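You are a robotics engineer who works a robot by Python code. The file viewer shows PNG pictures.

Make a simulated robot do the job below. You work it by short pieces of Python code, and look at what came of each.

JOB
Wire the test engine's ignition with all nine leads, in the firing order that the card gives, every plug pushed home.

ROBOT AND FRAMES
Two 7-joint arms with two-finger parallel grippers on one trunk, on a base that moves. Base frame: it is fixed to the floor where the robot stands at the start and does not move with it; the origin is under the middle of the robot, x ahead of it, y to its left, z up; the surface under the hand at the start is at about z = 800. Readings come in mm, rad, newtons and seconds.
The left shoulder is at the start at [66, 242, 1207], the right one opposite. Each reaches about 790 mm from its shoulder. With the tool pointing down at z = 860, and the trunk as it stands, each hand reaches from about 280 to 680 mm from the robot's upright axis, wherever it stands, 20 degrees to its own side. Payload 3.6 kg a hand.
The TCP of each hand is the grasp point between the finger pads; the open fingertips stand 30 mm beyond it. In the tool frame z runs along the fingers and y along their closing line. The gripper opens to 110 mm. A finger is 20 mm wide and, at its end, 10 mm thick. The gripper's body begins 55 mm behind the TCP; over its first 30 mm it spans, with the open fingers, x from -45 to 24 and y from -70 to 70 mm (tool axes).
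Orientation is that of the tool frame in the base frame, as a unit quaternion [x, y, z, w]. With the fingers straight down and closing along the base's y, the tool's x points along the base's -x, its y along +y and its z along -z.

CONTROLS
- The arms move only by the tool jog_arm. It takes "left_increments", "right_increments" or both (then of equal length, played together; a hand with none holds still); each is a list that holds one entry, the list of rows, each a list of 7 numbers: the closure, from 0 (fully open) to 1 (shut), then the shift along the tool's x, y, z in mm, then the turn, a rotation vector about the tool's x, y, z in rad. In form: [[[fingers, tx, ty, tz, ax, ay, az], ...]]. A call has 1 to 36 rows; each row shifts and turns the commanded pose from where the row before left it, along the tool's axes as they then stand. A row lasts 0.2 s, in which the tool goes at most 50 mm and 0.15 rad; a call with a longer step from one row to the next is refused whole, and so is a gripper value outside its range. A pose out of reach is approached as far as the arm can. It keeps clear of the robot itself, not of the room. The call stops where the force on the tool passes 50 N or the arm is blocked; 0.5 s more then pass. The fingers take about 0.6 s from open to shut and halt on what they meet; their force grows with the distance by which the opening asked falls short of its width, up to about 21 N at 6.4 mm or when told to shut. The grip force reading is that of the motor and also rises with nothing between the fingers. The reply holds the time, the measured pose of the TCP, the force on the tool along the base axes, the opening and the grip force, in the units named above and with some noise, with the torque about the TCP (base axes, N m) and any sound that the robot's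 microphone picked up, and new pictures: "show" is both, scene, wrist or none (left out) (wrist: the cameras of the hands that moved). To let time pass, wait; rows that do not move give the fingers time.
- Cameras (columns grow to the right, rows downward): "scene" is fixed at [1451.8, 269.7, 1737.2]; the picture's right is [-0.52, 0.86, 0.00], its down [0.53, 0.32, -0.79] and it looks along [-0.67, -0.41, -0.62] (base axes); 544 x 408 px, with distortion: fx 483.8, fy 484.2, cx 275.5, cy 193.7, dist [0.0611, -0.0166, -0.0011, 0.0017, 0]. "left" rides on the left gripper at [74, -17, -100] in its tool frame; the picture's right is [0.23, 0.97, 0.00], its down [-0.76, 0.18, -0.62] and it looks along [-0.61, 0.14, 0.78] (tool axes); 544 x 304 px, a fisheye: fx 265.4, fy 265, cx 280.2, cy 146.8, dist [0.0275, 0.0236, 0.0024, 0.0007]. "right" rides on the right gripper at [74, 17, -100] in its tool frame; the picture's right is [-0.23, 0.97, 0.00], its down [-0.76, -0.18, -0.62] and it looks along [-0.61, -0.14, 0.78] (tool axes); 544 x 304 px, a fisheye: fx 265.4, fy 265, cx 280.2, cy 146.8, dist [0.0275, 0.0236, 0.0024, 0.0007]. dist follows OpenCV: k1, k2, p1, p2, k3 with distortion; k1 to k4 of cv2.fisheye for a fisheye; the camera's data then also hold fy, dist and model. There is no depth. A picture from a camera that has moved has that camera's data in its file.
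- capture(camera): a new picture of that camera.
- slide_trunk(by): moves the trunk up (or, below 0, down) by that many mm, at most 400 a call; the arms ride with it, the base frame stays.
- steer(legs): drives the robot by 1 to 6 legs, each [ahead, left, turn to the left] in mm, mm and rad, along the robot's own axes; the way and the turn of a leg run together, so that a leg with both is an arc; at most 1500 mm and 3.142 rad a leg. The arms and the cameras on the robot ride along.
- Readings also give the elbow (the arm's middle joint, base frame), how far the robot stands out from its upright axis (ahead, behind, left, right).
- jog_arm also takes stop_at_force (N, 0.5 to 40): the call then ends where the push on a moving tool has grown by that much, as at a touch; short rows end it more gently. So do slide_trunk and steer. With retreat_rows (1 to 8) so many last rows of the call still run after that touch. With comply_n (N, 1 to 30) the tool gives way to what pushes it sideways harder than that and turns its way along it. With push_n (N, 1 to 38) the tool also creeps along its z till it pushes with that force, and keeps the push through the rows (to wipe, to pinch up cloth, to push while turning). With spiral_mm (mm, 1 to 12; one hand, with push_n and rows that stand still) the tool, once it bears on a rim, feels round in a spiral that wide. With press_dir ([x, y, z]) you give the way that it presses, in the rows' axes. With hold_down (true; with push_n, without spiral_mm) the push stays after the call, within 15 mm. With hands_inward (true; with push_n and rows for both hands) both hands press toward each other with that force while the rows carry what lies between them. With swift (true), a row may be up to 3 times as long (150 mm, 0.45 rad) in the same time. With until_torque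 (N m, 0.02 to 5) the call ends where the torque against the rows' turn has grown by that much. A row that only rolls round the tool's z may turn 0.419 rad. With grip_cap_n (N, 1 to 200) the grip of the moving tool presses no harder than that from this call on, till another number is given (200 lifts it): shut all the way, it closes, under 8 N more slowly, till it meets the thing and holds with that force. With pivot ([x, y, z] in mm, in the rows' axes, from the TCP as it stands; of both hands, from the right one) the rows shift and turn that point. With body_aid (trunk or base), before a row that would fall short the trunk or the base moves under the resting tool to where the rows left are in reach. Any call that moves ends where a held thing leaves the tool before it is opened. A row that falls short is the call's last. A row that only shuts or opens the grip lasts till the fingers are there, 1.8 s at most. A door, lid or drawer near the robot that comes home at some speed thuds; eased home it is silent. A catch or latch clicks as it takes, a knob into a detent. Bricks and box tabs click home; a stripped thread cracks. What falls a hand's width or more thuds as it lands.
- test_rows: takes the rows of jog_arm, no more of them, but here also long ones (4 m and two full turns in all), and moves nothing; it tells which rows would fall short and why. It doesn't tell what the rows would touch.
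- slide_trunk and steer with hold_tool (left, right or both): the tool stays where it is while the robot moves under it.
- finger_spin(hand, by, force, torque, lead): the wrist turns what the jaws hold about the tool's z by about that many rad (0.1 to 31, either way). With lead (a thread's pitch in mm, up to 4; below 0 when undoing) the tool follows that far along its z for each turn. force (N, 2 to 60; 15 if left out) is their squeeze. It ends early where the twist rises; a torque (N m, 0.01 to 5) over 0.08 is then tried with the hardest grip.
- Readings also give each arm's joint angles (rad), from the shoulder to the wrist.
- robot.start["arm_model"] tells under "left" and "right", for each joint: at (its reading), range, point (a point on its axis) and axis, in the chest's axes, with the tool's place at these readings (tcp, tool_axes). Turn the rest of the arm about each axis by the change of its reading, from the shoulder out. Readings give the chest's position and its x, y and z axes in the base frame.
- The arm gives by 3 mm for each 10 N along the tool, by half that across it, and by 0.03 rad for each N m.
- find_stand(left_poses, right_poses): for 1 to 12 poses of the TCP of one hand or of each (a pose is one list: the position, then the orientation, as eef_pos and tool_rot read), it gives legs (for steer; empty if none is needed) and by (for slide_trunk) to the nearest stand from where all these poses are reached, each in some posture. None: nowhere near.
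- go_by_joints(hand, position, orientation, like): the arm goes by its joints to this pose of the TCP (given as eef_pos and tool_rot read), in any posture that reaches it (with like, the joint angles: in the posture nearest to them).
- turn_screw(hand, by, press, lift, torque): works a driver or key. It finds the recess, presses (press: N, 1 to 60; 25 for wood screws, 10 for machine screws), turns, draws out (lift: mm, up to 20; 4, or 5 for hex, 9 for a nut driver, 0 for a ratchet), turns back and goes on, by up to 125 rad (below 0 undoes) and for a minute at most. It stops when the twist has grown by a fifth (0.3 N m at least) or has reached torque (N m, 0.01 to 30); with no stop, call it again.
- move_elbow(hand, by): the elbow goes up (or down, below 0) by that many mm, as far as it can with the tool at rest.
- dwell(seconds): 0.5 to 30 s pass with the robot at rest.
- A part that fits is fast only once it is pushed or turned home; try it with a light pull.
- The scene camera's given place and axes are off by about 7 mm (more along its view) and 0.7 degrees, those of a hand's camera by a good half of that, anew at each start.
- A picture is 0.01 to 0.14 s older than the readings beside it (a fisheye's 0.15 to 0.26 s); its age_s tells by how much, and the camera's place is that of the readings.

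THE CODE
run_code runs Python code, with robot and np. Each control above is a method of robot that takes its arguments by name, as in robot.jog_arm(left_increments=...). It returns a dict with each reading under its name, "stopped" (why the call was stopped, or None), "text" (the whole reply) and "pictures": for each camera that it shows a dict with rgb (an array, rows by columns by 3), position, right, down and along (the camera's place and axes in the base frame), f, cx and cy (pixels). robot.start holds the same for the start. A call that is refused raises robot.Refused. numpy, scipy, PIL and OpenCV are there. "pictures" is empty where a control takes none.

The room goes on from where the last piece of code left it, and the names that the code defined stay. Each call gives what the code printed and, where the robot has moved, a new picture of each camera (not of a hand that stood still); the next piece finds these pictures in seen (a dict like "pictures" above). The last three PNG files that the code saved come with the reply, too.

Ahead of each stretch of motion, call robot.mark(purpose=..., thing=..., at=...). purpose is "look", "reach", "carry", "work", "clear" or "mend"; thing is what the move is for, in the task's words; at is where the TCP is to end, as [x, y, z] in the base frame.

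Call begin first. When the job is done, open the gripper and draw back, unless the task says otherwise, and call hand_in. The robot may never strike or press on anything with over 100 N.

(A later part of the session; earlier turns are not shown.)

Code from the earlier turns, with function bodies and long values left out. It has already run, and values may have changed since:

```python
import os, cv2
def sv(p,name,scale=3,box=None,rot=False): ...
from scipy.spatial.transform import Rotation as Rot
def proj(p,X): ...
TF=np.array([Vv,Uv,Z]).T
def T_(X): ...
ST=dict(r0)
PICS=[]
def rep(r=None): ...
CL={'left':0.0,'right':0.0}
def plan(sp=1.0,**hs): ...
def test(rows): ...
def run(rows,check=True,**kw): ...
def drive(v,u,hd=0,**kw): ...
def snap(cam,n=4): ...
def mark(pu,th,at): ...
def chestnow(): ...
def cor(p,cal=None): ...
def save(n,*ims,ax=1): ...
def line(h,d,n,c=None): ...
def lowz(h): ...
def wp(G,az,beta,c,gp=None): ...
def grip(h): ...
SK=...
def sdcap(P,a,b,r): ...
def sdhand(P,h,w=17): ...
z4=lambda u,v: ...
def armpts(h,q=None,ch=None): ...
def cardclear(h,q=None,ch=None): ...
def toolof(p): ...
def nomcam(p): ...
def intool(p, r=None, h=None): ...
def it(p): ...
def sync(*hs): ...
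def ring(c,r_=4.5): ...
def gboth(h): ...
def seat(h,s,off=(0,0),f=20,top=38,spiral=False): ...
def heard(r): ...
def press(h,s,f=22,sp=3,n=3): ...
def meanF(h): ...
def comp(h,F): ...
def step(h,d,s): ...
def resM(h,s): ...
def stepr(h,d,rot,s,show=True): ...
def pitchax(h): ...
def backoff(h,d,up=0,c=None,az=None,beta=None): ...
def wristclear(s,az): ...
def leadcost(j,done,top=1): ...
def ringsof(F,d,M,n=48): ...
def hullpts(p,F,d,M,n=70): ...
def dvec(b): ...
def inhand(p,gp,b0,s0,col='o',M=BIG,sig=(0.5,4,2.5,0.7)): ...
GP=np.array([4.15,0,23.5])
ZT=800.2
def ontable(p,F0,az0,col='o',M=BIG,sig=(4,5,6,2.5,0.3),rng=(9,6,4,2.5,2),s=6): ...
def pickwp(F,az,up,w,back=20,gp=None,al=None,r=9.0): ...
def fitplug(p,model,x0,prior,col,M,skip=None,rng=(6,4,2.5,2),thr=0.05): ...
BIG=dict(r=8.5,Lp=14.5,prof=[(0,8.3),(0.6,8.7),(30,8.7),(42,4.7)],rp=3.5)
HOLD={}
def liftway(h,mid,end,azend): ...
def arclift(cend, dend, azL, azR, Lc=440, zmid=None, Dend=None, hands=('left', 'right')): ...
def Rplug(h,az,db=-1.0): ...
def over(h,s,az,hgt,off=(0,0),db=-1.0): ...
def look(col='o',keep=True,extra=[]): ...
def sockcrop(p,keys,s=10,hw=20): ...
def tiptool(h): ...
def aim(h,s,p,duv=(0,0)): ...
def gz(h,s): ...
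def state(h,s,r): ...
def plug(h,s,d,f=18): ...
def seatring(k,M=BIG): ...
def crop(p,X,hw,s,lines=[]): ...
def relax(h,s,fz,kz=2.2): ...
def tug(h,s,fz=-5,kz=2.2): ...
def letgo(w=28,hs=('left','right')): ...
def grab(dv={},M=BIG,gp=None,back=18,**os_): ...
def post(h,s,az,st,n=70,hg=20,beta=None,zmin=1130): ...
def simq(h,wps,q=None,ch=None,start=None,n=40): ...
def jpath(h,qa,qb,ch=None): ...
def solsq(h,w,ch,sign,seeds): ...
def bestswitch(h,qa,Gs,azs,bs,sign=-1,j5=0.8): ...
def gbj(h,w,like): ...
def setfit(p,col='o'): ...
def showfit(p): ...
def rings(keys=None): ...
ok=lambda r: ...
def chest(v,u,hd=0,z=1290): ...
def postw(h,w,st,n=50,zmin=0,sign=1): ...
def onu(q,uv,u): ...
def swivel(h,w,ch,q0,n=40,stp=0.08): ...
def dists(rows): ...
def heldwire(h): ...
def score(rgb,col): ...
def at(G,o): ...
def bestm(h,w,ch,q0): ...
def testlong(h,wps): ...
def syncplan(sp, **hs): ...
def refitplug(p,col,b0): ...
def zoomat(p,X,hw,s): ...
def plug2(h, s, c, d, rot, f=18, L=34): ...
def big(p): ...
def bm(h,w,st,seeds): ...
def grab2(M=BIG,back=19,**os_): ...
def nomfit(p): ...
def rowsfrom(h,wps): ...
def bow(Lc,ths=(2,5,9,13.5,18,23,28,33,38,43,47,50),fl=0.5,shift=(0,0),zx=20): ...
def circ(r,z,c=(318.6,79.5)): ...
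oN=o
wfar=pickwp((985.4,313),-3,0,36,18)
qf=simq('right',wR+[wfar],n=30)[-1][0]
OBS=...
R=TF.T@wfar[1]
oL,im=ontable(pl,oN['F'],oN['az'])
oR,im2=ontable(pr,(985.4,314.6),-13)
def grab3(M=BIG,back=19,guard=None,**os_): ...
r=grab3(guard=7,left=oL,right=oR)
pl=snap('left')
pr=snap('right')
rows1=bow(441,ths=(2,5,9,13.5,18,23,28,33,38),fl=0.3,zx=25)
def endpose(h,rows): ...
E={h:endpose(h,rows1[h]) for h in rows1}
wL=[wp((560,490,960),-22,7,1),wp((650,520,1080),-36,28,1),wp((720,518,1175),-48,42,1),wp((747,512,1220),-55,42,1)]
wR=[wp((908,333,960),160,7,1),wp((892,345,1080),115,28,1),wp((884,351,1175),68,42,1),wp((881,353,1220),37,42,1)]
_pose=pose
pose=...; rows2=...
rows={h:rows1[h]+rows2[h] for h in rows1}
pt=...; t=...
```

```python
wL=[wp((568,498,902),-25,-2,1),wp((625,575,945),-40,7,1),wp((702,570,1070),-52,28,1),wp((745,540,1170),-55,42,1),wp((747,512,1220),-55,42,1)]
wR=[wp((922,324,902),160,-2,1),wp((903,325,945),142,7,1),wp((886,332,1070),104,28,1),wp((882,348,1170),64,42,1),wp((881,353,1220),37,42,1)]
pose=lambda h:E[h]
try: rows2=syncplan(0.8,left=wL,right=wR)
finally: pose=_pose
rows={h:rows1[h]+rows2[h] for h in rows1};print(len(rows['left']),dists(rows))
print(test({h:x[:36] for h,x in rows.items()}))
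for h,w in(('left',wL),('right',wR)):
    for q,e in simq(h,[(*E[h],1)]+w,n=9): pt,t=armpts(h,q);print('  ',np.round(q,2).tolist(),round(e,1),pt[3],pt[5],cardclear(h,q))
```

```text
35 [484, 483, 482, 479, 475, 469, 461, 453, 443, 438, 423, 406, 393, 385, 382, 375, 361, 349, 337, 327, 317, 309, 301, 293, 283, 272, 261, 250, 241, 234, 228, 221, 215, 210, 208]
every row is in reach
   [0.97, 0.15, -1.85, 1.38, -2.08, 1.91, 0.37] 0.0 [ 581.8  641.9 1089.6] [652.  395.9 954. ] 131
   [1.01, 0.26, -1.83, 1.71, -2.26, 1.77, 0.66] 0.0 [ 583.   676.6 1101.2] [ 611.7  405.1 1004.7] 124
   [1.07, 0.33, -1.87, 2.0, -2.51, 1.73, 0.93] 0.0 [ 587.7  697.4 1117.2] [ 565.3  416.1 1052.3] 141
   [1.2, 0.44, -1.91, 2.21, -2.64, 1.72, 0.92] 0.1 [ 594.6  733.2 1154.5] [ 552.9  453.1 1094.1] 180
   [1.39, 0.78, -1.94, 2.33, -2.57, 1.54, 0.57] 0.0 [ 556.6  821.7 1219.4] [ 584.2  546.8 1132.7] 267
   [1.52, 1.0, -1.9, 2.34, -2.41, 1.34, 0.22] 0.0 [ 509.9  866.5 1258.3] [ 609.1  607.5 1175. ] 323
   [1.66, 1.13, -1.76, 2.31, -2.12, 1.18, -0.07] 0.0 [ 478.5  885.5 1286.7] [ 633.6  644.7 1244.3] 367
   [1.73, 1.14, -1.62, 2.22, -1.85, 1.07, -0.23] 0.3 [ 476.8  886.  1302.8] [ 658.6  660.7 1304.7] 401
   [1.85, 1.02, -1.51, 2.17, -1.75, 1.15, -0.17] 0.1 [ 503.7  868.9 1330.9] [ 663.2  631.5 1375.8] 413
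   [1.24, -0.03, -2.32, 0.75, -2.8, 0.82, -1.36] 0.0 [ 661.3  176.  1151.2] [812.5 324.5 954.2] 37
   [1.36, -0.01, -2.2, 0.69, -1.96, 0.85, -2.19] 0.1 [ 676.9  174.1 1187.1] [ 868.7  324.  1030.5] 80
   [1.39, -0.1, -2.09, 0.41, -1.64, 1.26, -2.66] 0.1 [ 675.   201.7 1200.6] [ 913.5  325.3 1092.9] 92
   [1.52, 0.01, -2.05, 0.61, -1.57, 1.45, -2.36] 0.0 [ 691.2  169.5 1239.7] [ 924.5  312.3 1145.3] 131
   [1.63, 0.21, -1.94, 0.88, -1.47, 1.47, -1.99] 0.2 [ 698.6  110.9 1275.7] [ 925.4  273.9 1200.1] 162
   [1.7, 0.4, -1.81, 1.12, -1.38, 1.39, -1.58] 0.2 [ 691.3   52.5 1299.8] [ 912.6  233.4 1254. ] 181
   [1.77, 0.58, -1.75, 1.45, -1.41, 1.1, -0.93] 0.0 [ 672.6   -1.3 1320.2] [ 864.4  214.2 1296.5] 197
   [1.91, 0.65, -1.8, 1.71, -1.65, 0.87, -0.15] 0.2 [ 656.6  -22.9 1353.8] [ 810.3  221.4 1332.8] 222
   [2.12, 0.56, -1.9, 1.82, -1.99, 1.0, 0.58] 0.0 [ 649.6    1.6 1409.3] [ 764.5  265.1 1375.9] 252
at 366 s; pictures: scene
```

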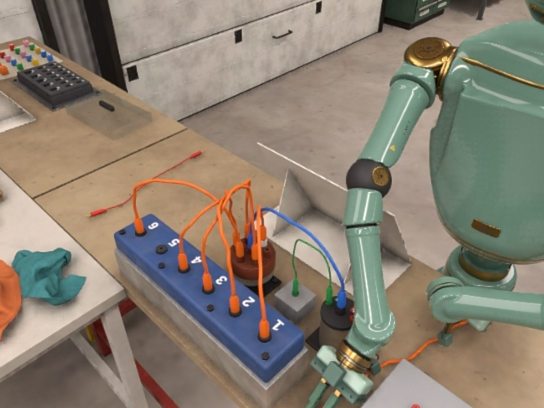

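```python
wL[0]=wp((553,488,902),-25,-2,1)
pose=lambda h:E[h]
try: rows2=syncplan(0.62,left=wL[:2],right=wR[:2])
finally: pose=_pose
rows={h:rows1[h]+rows2[h] for h in rows1};print(len(rows['left']),dists(rows))
mark('carry','orange lead for cylinder 5',wp(SK['C5']+[0,0,20],32,42,1)[0])
r=run(rows);rep(r)
if not r['stopped']: look()
```

```text
19 [484, 483, 482, 479, 475, 469, 461, 453, 443, 440, 432, 421, 411, 401, 392, 384, 378, 375, 374]
l tcp [618.4 581.9 965.8] F [ 0.7 -0.  -0.1] open 16.4 gf 20.9 el [ 519.2  859.4 1248.4] q [1.49, 0.95, -1.96, 2.33, -2.48, 1.4, 0.3]
r tcp [907.8 323.  964.6] F [ 0.6  0.9 -0.5] open 16.6 gf 20.8 el [ 691.9  161.7 1239.4] q [1.51, 0.04, -1.93, 0.62, -1.67, 1.53, -2.3]
base [318.7 359. ] 5.11 chest [ 345.4  359.3 1292.4] t 370.2
  > left joints allow a turn about the tool's z of: [3.665, -3.142]
  > right joints allow a turn about the tool's z of: [5.236, -0.698]
  > stops so far: 1
left e,tilt,s,y [0.3, -1.0, 16.9, -0.1] table pitch 0.3 e by height 0.1
right e,tilt,s,y [0.0, -0.1, 17.4, 0.1] table pitch 1.0 e by height 0.5
at 370 s; pictures: scene, right, left, o.png
```

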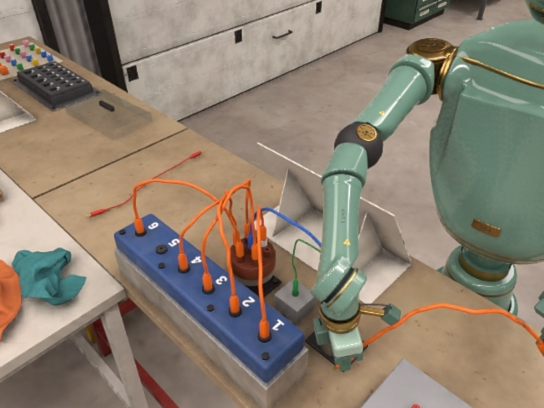

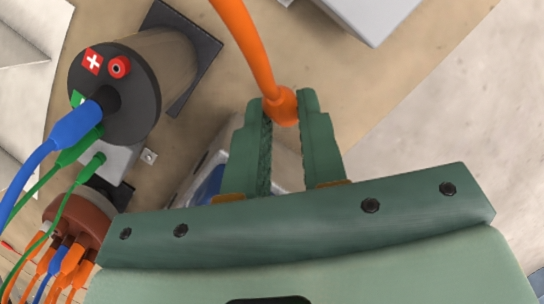

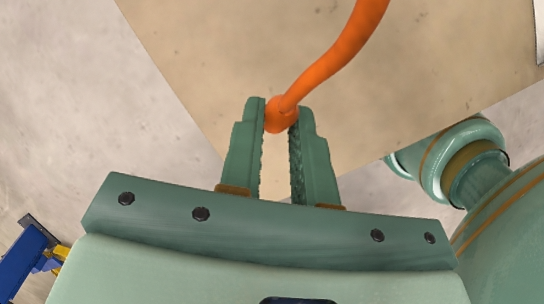

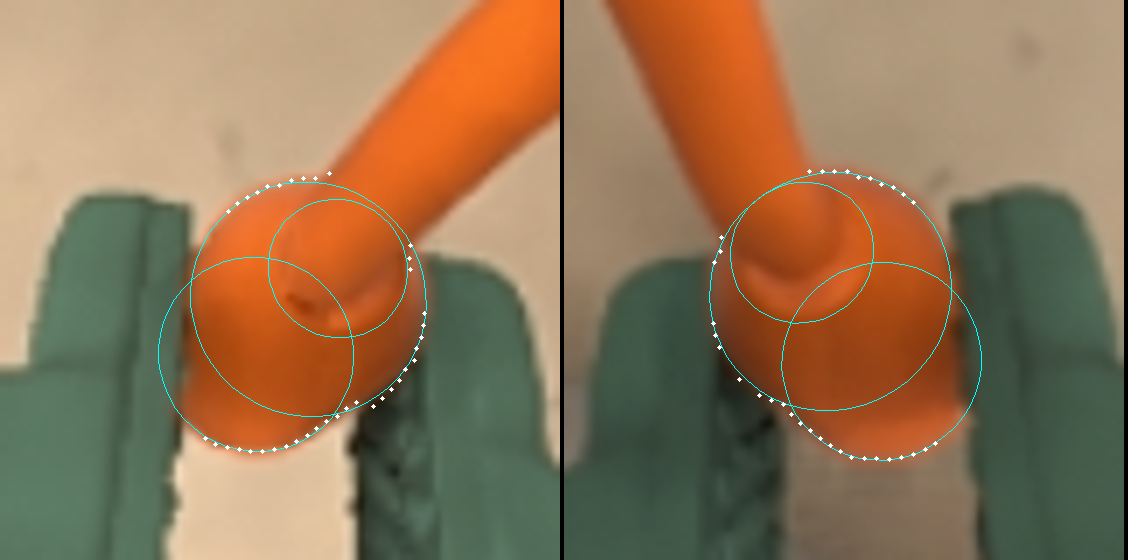

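```python
PR370=PICS[-1]
r=run(syncplan(0.8,left=wL[2:],right=wR[2:]));rep(r)
if not r['stopped']:
    look(keep=False)
    r=drive(318,-80,0);rep(r)
    pl=snap('left');pr=snap('right');ps=snap('scene',8)
    sv(ps,'o2.png',6,(125,160,305,345))
```

```text
l tcp [ 735.3  525.2 1234.6] F [ 0.2 -0.2 -1.1] open 16.4 gf 20.9 el [ 503.8  868.  1331.9] q [1.84, 1.02, -1.5, 2.18, -1.77, 1.15, -0.15]
r tcp [ 867.7  338.8 1236.6] F [-0.2  0.5  0.3] open 16.6 gf 21.4 el [ 661.7   -7.7 1360. ] q [1.9, 0.6, -1.62, 1.82, -2.18, 1.23, 0.45]
base [318.7 359. ] 5.11 chest [ 345.   359.9 1294. ] t 374.5
  > left joints allow a turn about the tool's z of: [2.793, -3.142]
  > right joints allow a turn about the tool's z of: [3.142, -3.665]
  > stops so far: 1
left e,tilt,s,y [0.3, -0.4, 16.8, -0.0] table pitch 0.3 e by height 0.1
right e,tilt,s,y [0.4, -0.9, 17.1, 0.1] table pitch 1.0 e by height 0.5
l tcp [ 747.3   50.8 1235.6] F [-0.3  0.4 -1. ] open 16.4 gf 21.4 el [ 545.8  411.2 1332.4] q [1.84, 1.02, -1.5, 2.18, -1.77, 1.15, -0.15]
r tcp [ 862.4 -147.6 1236.4] F [-0.6  0.2 -0.2] open 16.6 gf 21.5 el [ 627.8 -476.5 1362. ] q [1.9, 0.6, -1.62, 1.82, -2.18, 1.23, 0.45]
base [314.5 -81.1] 0.18 chest [ 343.6  -80.5 1294.9] t 378.0
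  > stops so far: 1
at 379 s; pictures: scene, right, left, o.png, o2.png
```

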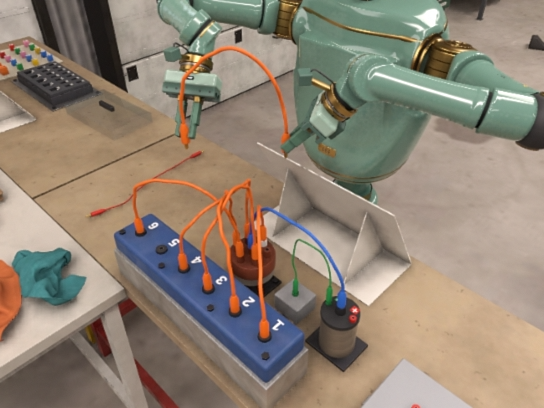

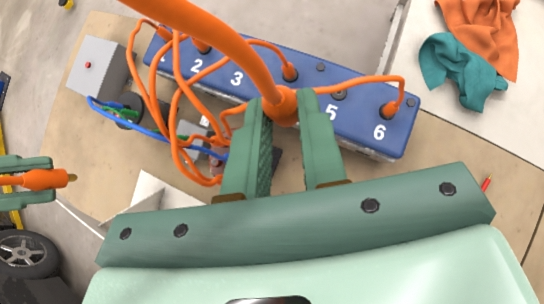

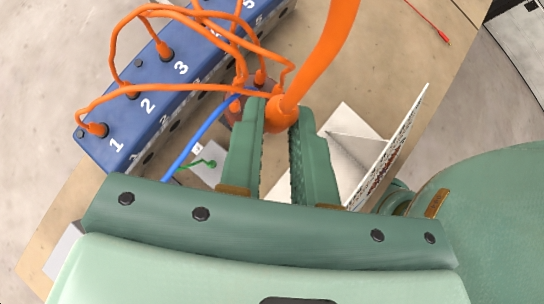

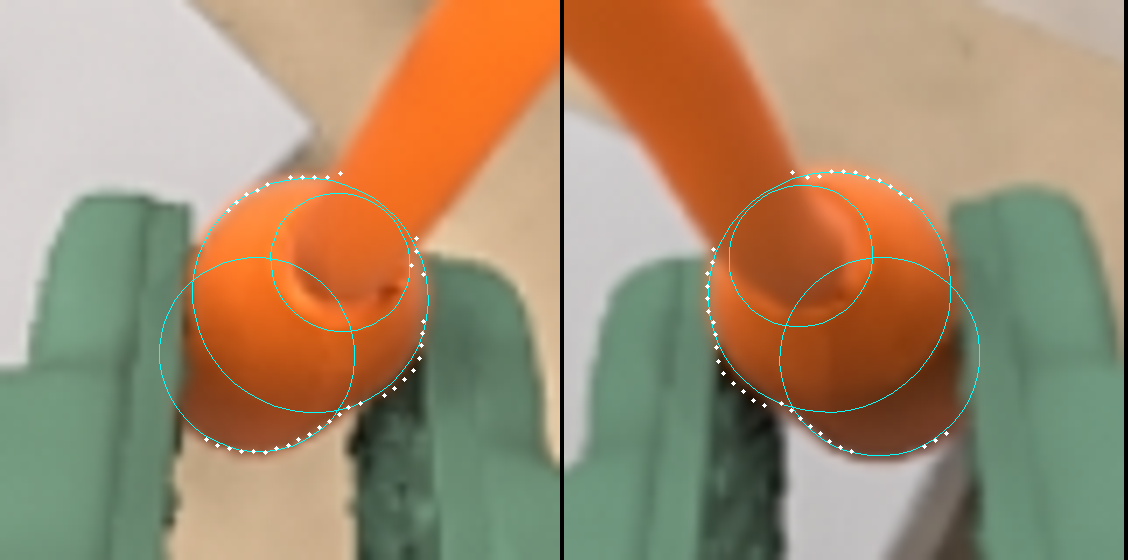

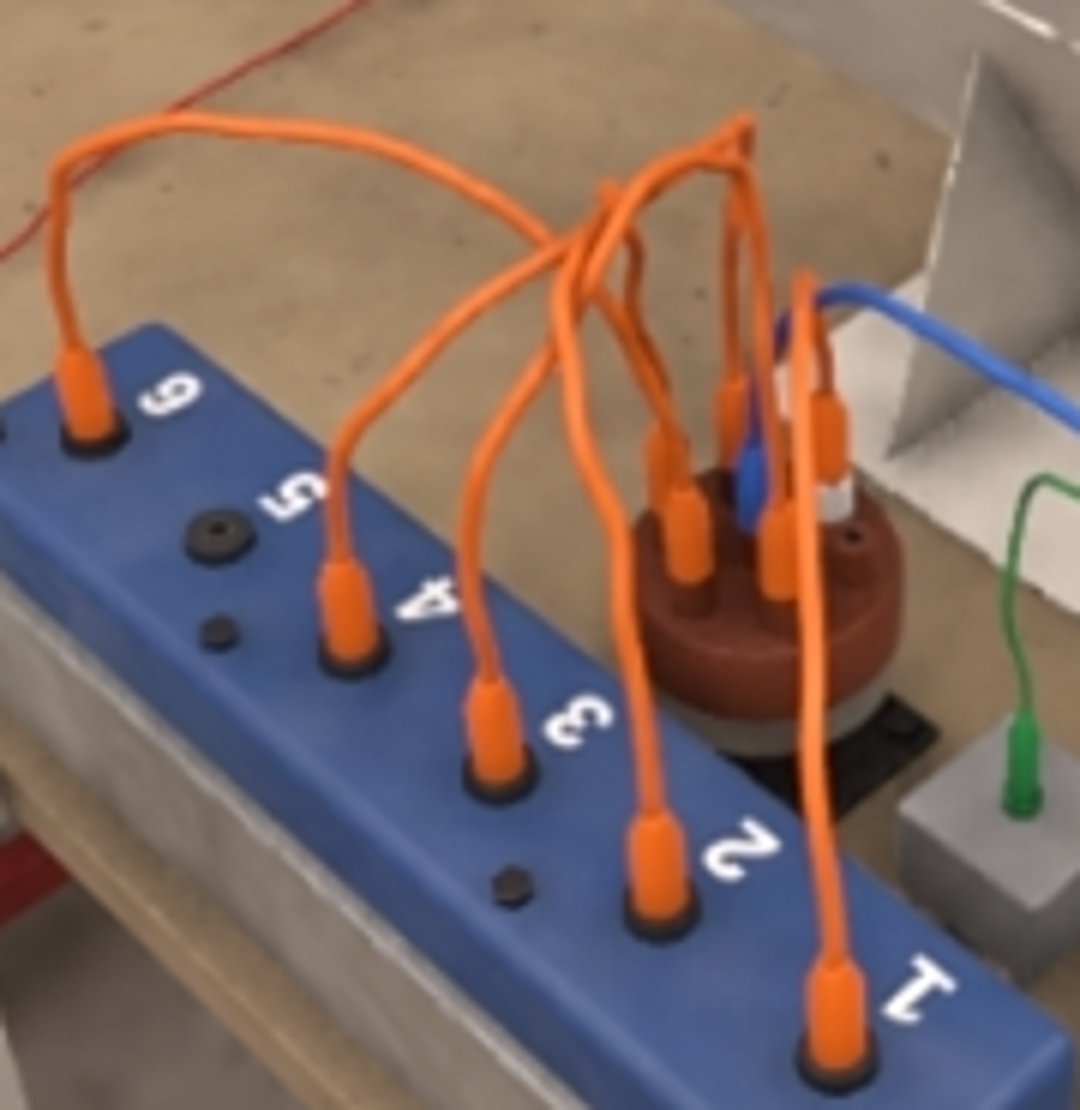

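```python
for h in('left','right'): HOLD[h]['fit']=HOLD[h]['fit2']
views=[p for p in PICS if p['st']['clock']>353.5 and (p['cam']!='scene')]+[ps]
print([(p['cam'],p['st']['clock']) for p in views])
def gmask(p):
    if p['cam']=='scene': return np.zeros(p['rgb'].shape[:2],bool)
    a=p['rgb'].astype(int);m=((a[...,1]>a[...,0]+8)&(a[...,1]>a[...,2]-5)).astype(np.uint8)
    m=cv2.morphologyEx(m,cv2.MORPH_OPEN,np.ones((5,5),np.uint8));m=cv2.dilate(m,np.ones((7,7),np.uint8));m[225:]=1;return m>0
vs=np.arange(730,1010,3.);us=np.arange(-270,260,3.);zs=np.arange(965,1200,3.)
Gd=np.array(np.meshgrid(vs,us,zs,indexing='ij')).reshape(3,-1).T;X=Gd@TF.T
yes=np.zeros(len(X),int);no=yes.copy()
for p in views:
    if p['cam']!='scene' and p['st'][p['cam']+'_eef_pos'][2]<1150: continue
    q=cor(p);uv=np.round(proj(q,X)).astype(int);H,Wd=p['rgb'].shape[:2]
    ins=(uv[:,0]>=0)&(uv[:,0]<Wd)&(uv[:,1]>=0)&(uv[:,1]<H)&((X-q['position'])@q['along']>20);uv[~ins]=0
    m=cv2.dilate(((score(p['rgb'],'o')>0.27)|(score(p['rgb'],'b')>0.3)).astype(np.uint8),np.ones((3,3),np.uint8))>0
    ok_=ins&~gmask(p)[uv[:,1],uv[:,0]];v_=m[uv[:,1],uv[:,0]];yes+=ok_&v_;no+=ok_&~v_
CP=Gd[(yes>=3)&(no==0)];print(len(CP))
def plotpts(P,extra=[]):
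    im=np.full((620,1500,3),255,np.uint8);col=cv2.applyColorMap(np.clip((P[:,2]-965)/220*255,0,255).astype(np.uint8)[:,None],cv2.COLORMAP_JET)[:,0,::-1]
    f=lambda v,u:(int((260-u)*1.9),int((1020-v)*1.9));g=lambda v,z:(1040+int((v-720)*1.5),int((1220-z)*1.9))
    for x in range(750,1001,50): cv2.line(im,f(x,260),f(x,-270),(220,220,220));cv2.putText(im,str(x),f(x,258),0,.4,(0,0,0));cv2.line(im,g(x,930),g(x,1200),(220,220,220));cv2.putText(im,str(x),g(x,1205),0,.4,(0,0,0))
    for x in range(-250,251,50): cv2.line(im,f(720,x),f(1010,x),(220,220,220));cv2.putText(im,str(x),f(1012,x),0,.4,(0,0,0))
    for z in range(950,1201,50): cv2.line(im,g(720,z),g(1010,z),(220,220,220));cv2.putText(im,str(z),g(720,z),0,.4,(0,0,0))
    for i in np.argsort(P[:,2]): c=tuple(map(int,col[i]));cv2.circle(im,f(*P[i,:2]),2,c,-1);cv2.circle(im,g(P[i,0],P[i,2]),2,c,-1)
    for k in SK: cv2.circle(im,f(*SK[k][:2]),8,(0,0,0),1);cv2.putText(im,k,f(SK[k][0]-12,SK[k][1]),0,.4,(0,0,0))
    return im
save('o.png',plotpts(CP))
```

```text
[('left', 354.0), ('right', 354.0), ('right', 356.3), ('left', 356.3), ('left', 360.6), ('right', 360.6), ('left', 365.7), ('right', 365.7), ('left', 370.2), ('right', 370.2), ('left', 374.5), ('right', 374.5), ('left', 378.0), ('right', 378.0), ('scene', 378.0)]
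19110
at 379 s; pictures: o.png
```

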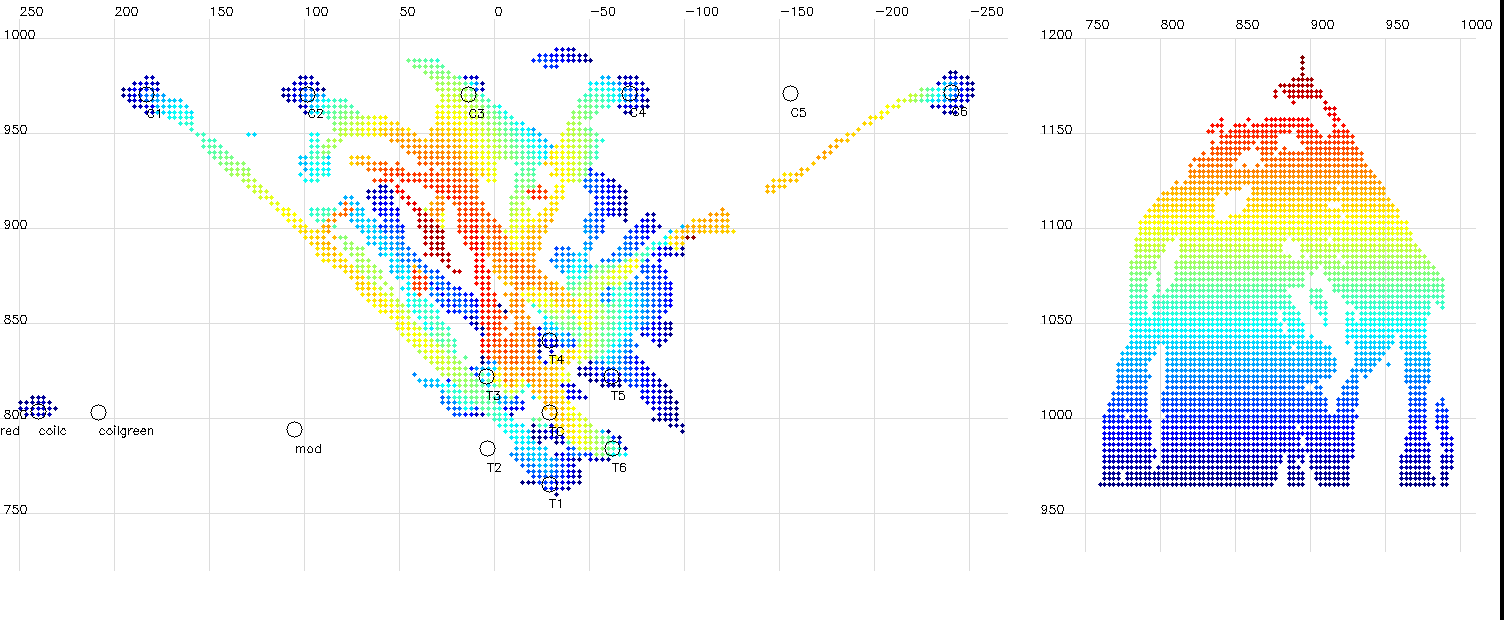

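```python
oL_=over('left','T2',-60,32);oR_=over('right','C5',32,32)
wL=[at((760,34,1110),oL_),at((768,24,1025),oL_),oL_]
wR=[at((866,-155,1170),oR_),at((862,-162,1125),oR_),at((862,-165,1100),oR_)]
for h,w in(('left',wL+[over('left','T2',-60,-15)]),('right',wR)):
    for q,e in simq(h,w,n=6): pt,t=armpts(h,q);print('  ',np.round(q,2).tolist(),round(e,1),pt[3],pt[5],cardclear(h,q))
rows=syncplan(0.5,left=wL,right=wR);print(len(rows['left']),test(rows),dists(rows))
mark('carry','orange lead for cylinder 5',oL_[0])
r=run(rows);rep(r);print(cardclear('left'))
pl=snap('left',6);pr=snap('right',6);ps=snap('scene',8)
save('o.png',sockcrop(pl,['T2']),showfit(pl),showfit(pr),crop(ps,SK['T2']+[0,0,35],25,8,heldwire('left')+rings(['T2'])))
S=swivel('left',(*pose('left'),1),chestnow(),ST['left_joint angles']);fin=over('left','T2',-60,-15)
for q in S[::4]:
    qf=simq('left',[fin],q,n=5)[-1][0];print(np.round(q,2).tolist(),armpts('left',q)[0][3],cardclear('left',q),'->',cardclear('left',qf))
```

```text
[1.84, 1.02, -1.51, 2.18, -1.77, 1.15, -0.16] 0.0 [ 546.9  412.3 1332.3] [ 682.8  160.5 1376.7] 234
   [1.73, 1.03, -1.58, 2.21, -1.89, 1.04, -0.11] 0.0 [ 548.4  413.7 1309.7] [ 685.4  158.9 1320.1] 180
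   [1.62, 1.01, -1.65, 2.19, -2.0, 0.93, -0.06] 0.0 [ 552.5  411.  1286.5] [ 689.2  156.8 1263.7] 129
   [1.49, 0.97, -1.71, 2.13, -2.13, 0.82, -0.0] 0.1 [ 561.   402.2 1260.2] [ 693.9  150.9 1205.2] 82
   [1.39, 0.85, -1.73, 1.99, -2.22, 0.73, 0.05] 0.1 [ 582.6  376.7 1232.9] [ 711.   129.3 1154.6] 64
   [1.27, 0.8, -1.76, 1.88, -2.29, 0.62, 0.08] 0.1 [ 584.4  364.  1203.1] [ 712.9  126.8 1098. ] 37
   [1.89, 0.6, -1.63, 1.82, -2.18, 1.23, 0.45] 0.0 [ 628.  -474.5 1361.5] [ 754.7 -214.8 1377.8] 268
   [1.86, 0.64, -1.65, 1.87, -2.21, 1.21, 0.47] 0.0 [ 624.9 -483.8 1351. ] [ 750.  -222.9 1356.8] 247
   [1.83, 0.66, -1.67, 1.9, -2.24, 1.19, 0.5] 0.0 [ 623.1 -490.2 1340.2] [ 747.1 -228.8 1335. ] 226
   [1.78, 0.68, -1.69, 1.92, -2.3, 1.16, 0.53] 0.0 [ 622.  -494.8 1327.6] [ 744.4 -233.1 1310.9] 205
   [1.73, 0.69, -1.71, 1.93, -2.35, 1.12, 0.57] 0.0 [ 621.4 -497.7 1314.2] [ 742.8 -236.6 1285.8] 185
   [1.68, 0.69, -1.73, 1.93, -2.41, 1.08, 0.6] 0.0 [ 621.2 -499.1 1300.5] [ 742.8 -239.6 1260.8] 166
13 every row is in reach [211, 213, 215, 218, 221, 225, 228, 230, 231, 231, 227, 221, 218]
l tcp [ 776.1   18.7 1000.4] F [ 0.4 -0.6  0.2] open 16.4 gf 21.0 el [ 584.9  369.4 1225.7] q [1.36, 0.83, -1.72, 1.97, -2.24, 0.72, 0.05]
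r tcp [ 848.3 -173.2 1115. ] F [0.6 0.4 0. ] open 16.6 gf 20.8 el [ 622.6 -496.2 1296.2] q [1.67, 0.69, -1.71, 1.93, -2.41, 1.1, 0.58]
base [314.5 -80.9] 0.18 chest [ 343.9  -81.  1295.1] t 381.9
  > left joints allow a turn about the tool's z of: [4.363, -3.84]
  > right joints allow a turn about the tool's z of: [2.967, -4.363]
  > stops so far: 1
62
[0.42, 0.37, -0.42, 1.96, -2.84, 1.72, -0.92] [ 489.2  261.9 1025.3] -13 -> -39
[0.49, 0.49, -0.56, 1.96, -2.71, 1.58, -0.76] [ 501.1  294.  1045.9] -7 -> -33
[0.58, 0.6, -0.71, 1.96, -2.59, 1.43, -0.61] [ 514.5  321.2 1071.1] 3 -> -26
[0.7, 0.69, -0.88, 1.96, -2.49, 1.28, -0.47] [ 528.7  342.7 1099.4] 15 -> -16
[0.84, 0.76, -1.06, 1.96, -2.4, 1.14, -0.34] [ 542.8  358.  1129.2] 31 -> -3
[0.99, 0.81, -1.26, 1.96, -2.33, 1.01, -0.22] [ 556.5  367.7 1159.2] 46 -> 11
[1.16, 0.83, -1.47, 1.96, -2.27, 0.88, -0.11] [ 569.6  372.3 1189. ] 60 -> 24
[1.32, 0.83, -1.67, 1.96, -2.23, 0.75, 0.01] [ 582.2  372.3 1218.8] 63 -> 34
[1.48, 0.81, -1.88, 1.96, -2.21, 0.63, 0.14] [ 594.4  367.7 1248.7] 63 -> 42
[1.63, 0.77, -2.07, 1.96, -2.21, 0.5, 0.3] [ 606.1  358.5 1278.4] 63 -> 43
[1.76, 0.71, -2.24, 1.96, -2.26, 0.38, 0.5] [ 616.3  345.6 1305.8] 63 -> 43
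[1.84, 0.64, -2.36, 1.96, -2.38, 0.29, 0.73] [ 623.9  331.9 1326.9] 63 -> 43
[1.9, 0.6, -2.44, 1.96, -2.55, 0.24, 0.97] [ 628.9  320.5 1341.2] 63 -> 43
[1.93, 0.56, -2.49, 1.96, -2.74, 0.21, 1.21] [ 632.3  311.2 1351.4] 63 -> 43
at 382 s; pictures: scene, right, left, o.png
```

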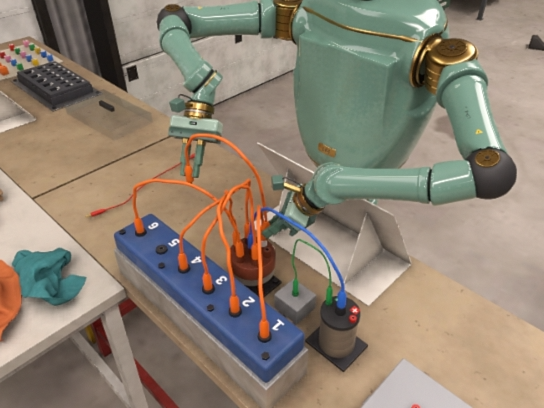

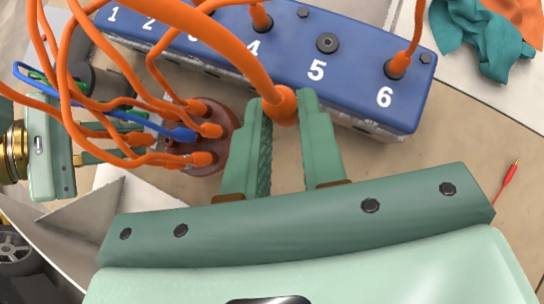

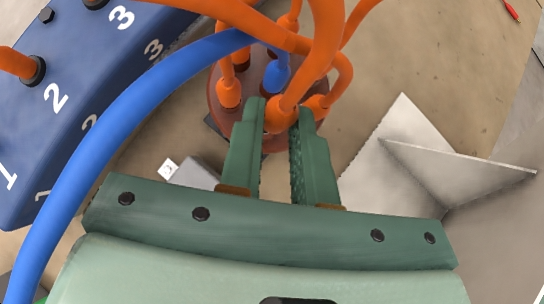

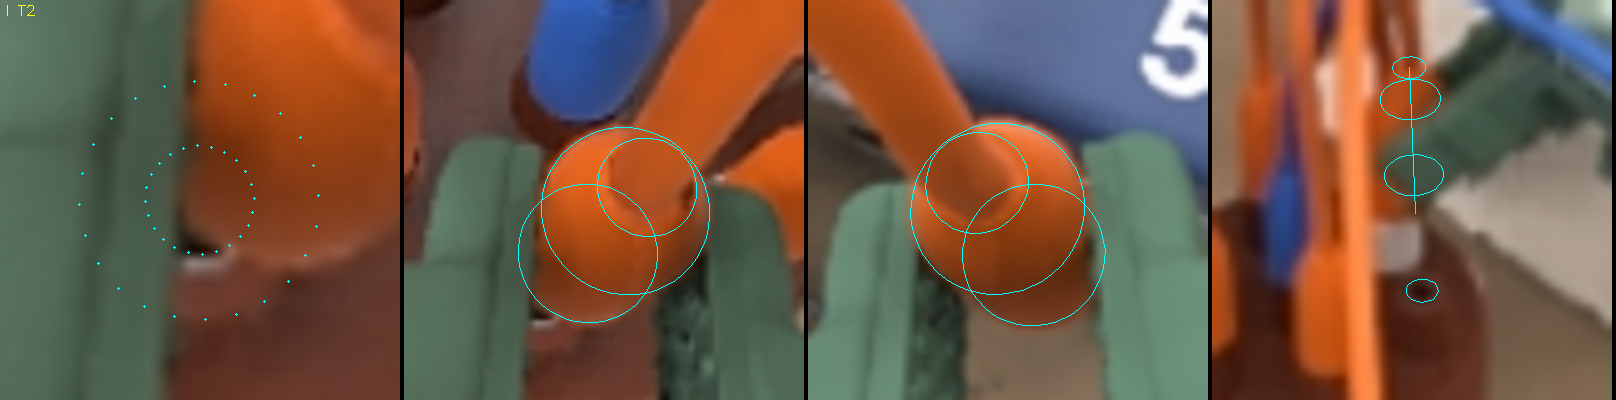

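```python
def br(im): return (255*(im/255.)**0.7).astype(np.uint8)
save('o.png',*[br(crop(pl,SK[k]+[0,0,5],22,10,[ring(SK[k],8.6),ring(SK[k]+[0,0,30],8.7),ring(SK[k]-[0,0,16],9.7)])) for k in('TC','T3')],br(sockcrop(pl,['T2'],14,15)))
```

```text
at 382 s; pictures: o.png
```

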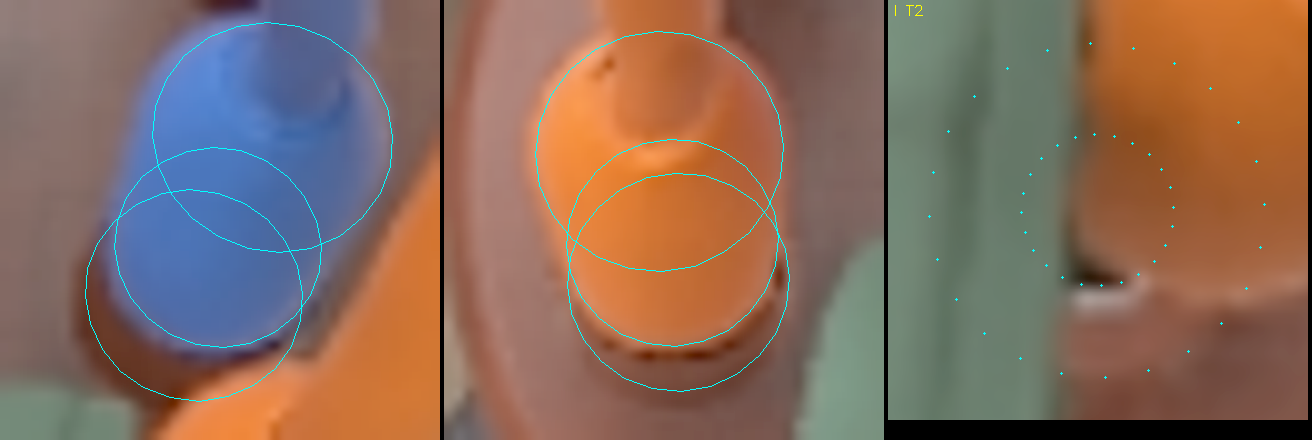

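```python
dL=aim('left','T2',pl,(-0.2,0.5))
r=plug('left','T2',dL+[0,0,2.5]);print(cardclear('left'))
if ok(r): tug('left','T2')
oR_=over('right','C5',32,30)
wR=[at((878,-185,1050),oR_),at((925,-180,1022),oR_),oR_]
for q,e in simq('right',wR+[over('right','C5',32,-15)],n=6): pt,t=armpts('right',q);print('  ',np.round(q,2).tolist(),round(e,1),pt[3],pt[5],cardclear('right',q))
rows=plan(0.3,right=wR);print(len(rows['right']),test(rows))
```

```text
left T2 seen off [-0.2  0.4  0. ] aim [  0.9   1.1 -31.8] axis lean deg [-0.7  0.7]
left T2 proud 0.1 G off [1.3 0.4] F [-0.6  0.9  1.4] resM [-0.09, -0.02, 0.04] ['heard: snap', "stopped in row 15 (left hand): the force on the tool changed by as much as was asked; the commanded pose now lies on the row's line, as far along as the tool got"]
36
left T2 proud 0.1 G off [1.2 0.6] F [ 0.4 -1.7 -5. ] resM [-0.05, 0.02, 0.02] []
   [1.67, 0.69, -1.71, 1.92, -2.41, 1.1, 0.58] 0.0 [ 622.8 -499.  1297.5] [ 744.6 -238.8 1262.2] 168
   [1.58, 0.72, -1.73, 1.88, -2.45, 1.0, 0.58] 0.0 [ 616.4 -507.1 1275.3] [ 753.2 -257.8 1221.7] 152
   [1.53, 0.67, -1.74, 1.74, -2.42, 0.92, 0.54] 0.0 [ 624.1 -493.9 1260.3] [ 778.7 -258.2 1194.9] 159
   [1.5, 0.56, -1.73, 1.51, -2.3, 0.83, 0.43] 0.1 [ 640.1 -463.8 1250.7] [ 820.5 -249.2 1178.9] 184
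   [1.48, 0.44, -1.72, 1.3, -2.2, 0.79, 0.32] 0.1 [ 654.1 -428.3 1241.9] [ 851.8 -230.4 1167.7] 186
   [1.39, 0.4, -1.73, 1.22, -2.23, 0.71, 0.34] 0.0 [ 652.  -418.1 1216.7] [ 851.8 -230.4 1124. ] 165
15 every row is in reach
at 387 s; pictures: scene, left
```

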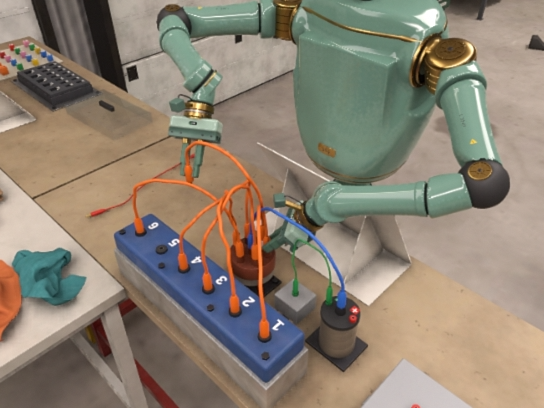

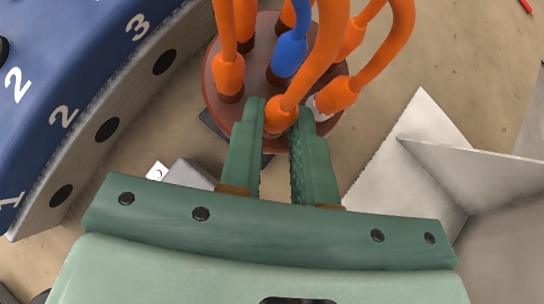

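```python
mark('carry','orange lead for cylinder 5',oR_[0])
r=run(rows);rep(r);print(np.round(T_(ST['right_moment']),3).tolist())
pr=snap('right',6);ps=snap('scene',8)
save('o.png',sockcrop(pr,['C5']),showfit(pr),crop(ps,SK['C5']+[0,0,35],25,8,heldwire('right')+rings(['C5'])))
sv(ps,'o2.png',6,(115,140,305,320))
```

```text
l tcp [775.7  20.4 953.9] F [ 0.2 -2.4 -4.3] open 16.4 gf 20.4 el [ 580.2  364.3 1199.5] q [1.24, 0.81, -1.72, 1.88, -2.28, 0.62, 0.04]
r tcp [ 955.9 -166.7 1023.6] F [ 0.1  0.2 -0.2] open 16.6 gf 21.2 el [ 652.8 -429.2 1240.9] q [1.47, 0.44, -1.71, 1.31, -2.21, 0.79, 0.32]
base [314.6 -80.9] 0.18 chest [ 344.6  -81.9 1295.2] t 390.9
  > right joints allow a turn about the tool's z of: [3.316, -3.84]
  > stops so far: 1
[-0.027, -0.016, 0.02]
at 391 s; pictures: scene, right, o.png, o2.png
```

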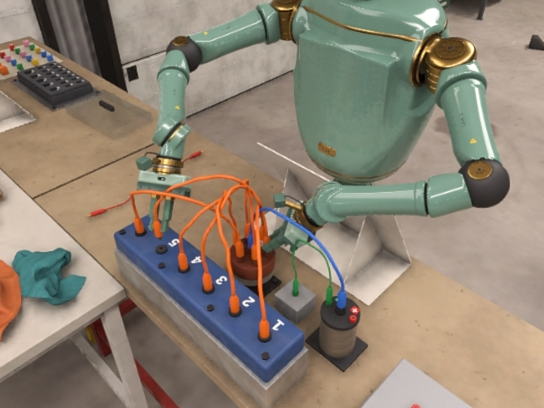

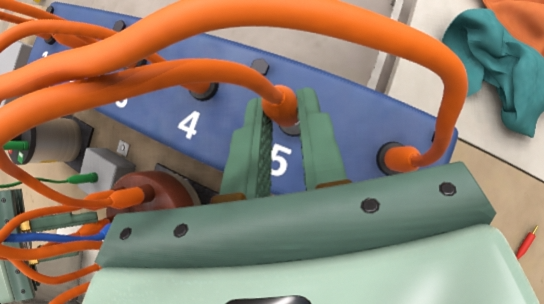

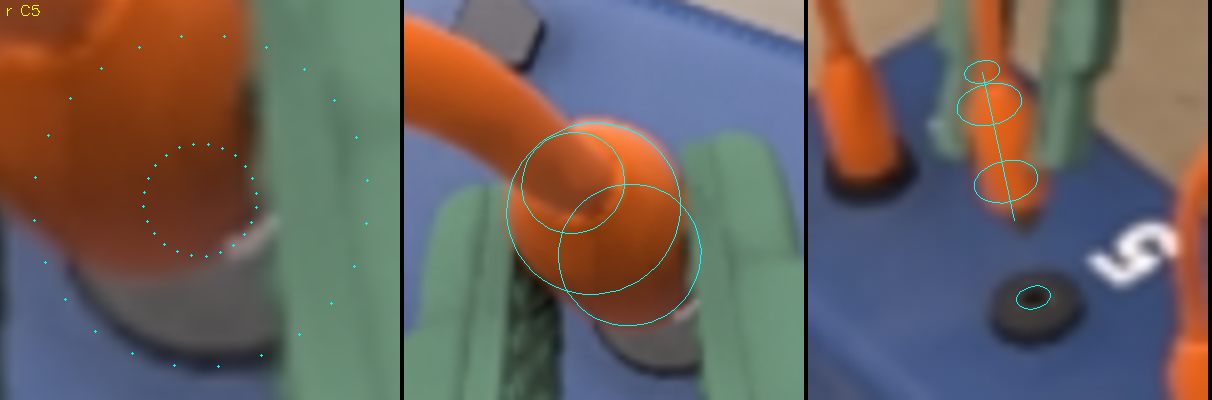

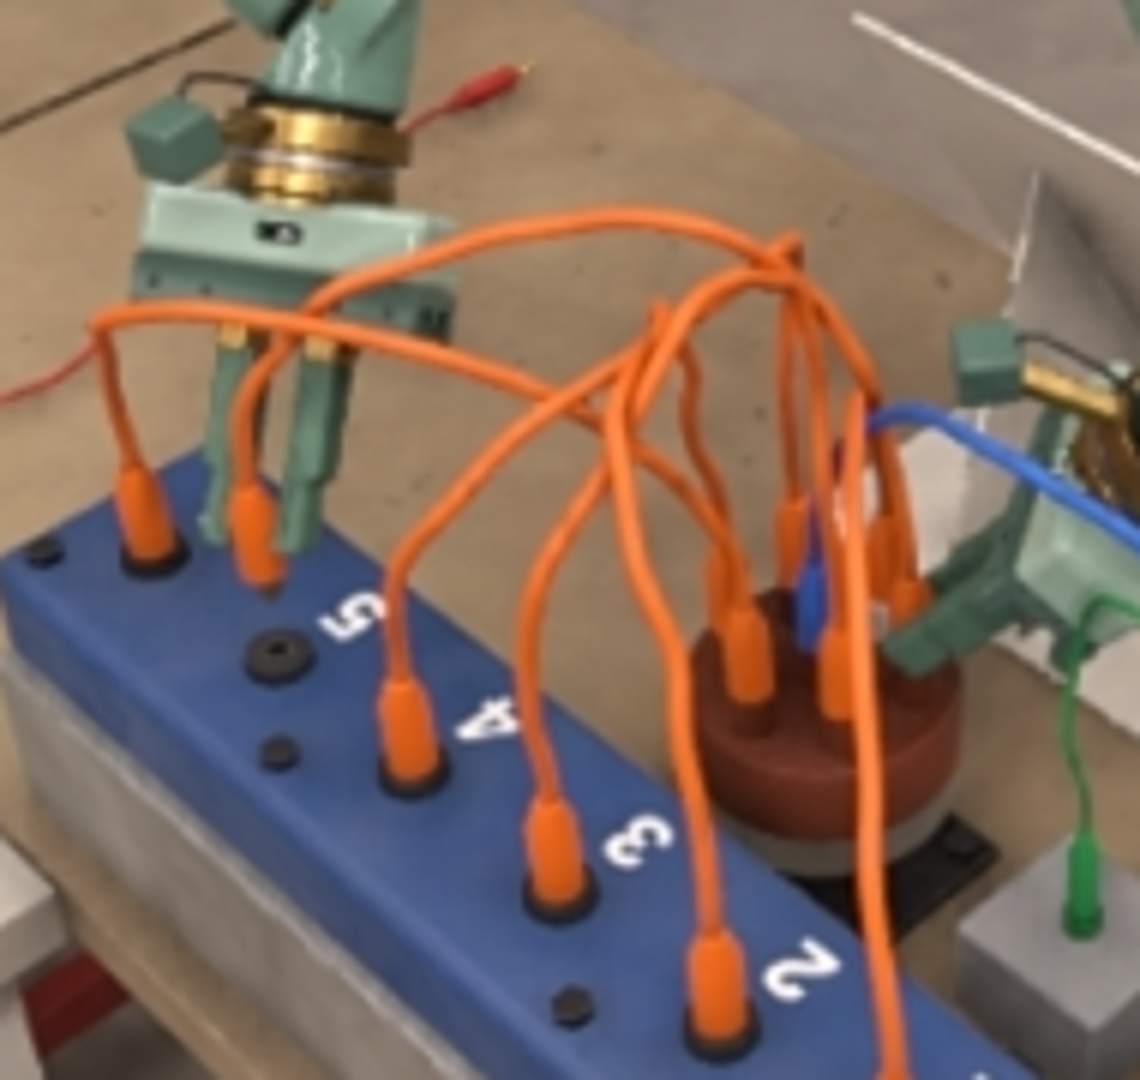

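```python
dR=aim('right','C5',pr,(1.8,-1.4))
r=plug('right','C5',dR+[0,0,2.5])
if ok(r): tug('right','C5')
```

```text
right C5 seen off [ 1.5 -0.9  0. ] aim [  1.9  -0.3 -28.8] axis lean deg [-0.8 -0.5]
right C5 proud 3.0 G off [2.4 0.5] F [-1.1 -1.8  2.1] resM [0.06, -0.12, 0.05] ['heard: snap', "stopped in row 16 (right hand): the force on the tool changed by as much as was asked; the commanded pose now lies on the row's line, as far along as the tool got"]
right C5 proud 1.9 G off [1.8 0.3] F [ 2.   0.6 -4.5] resM [-0.05, -0.05, -0.01] []
at 396 s; pictures: scene, right
```

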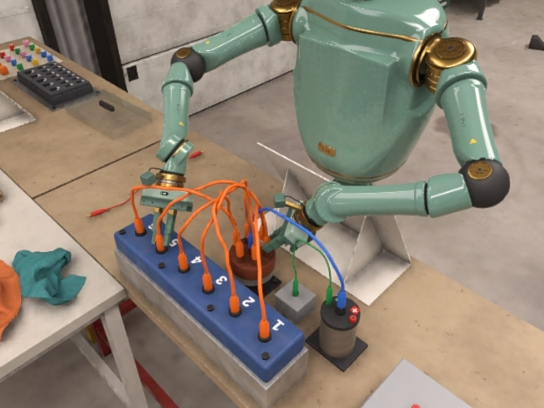

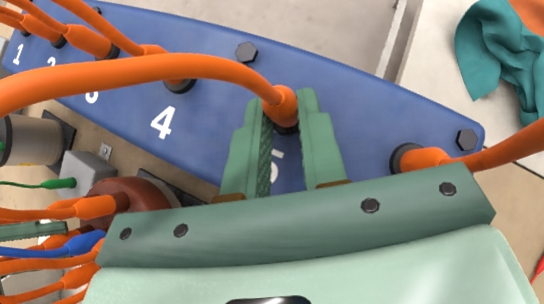

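```python
ps=snap('scene',10);sv(ps,'o2.png',7,(115,140,315,290))
```

```text
at 396 s; pictures: o2.png
```

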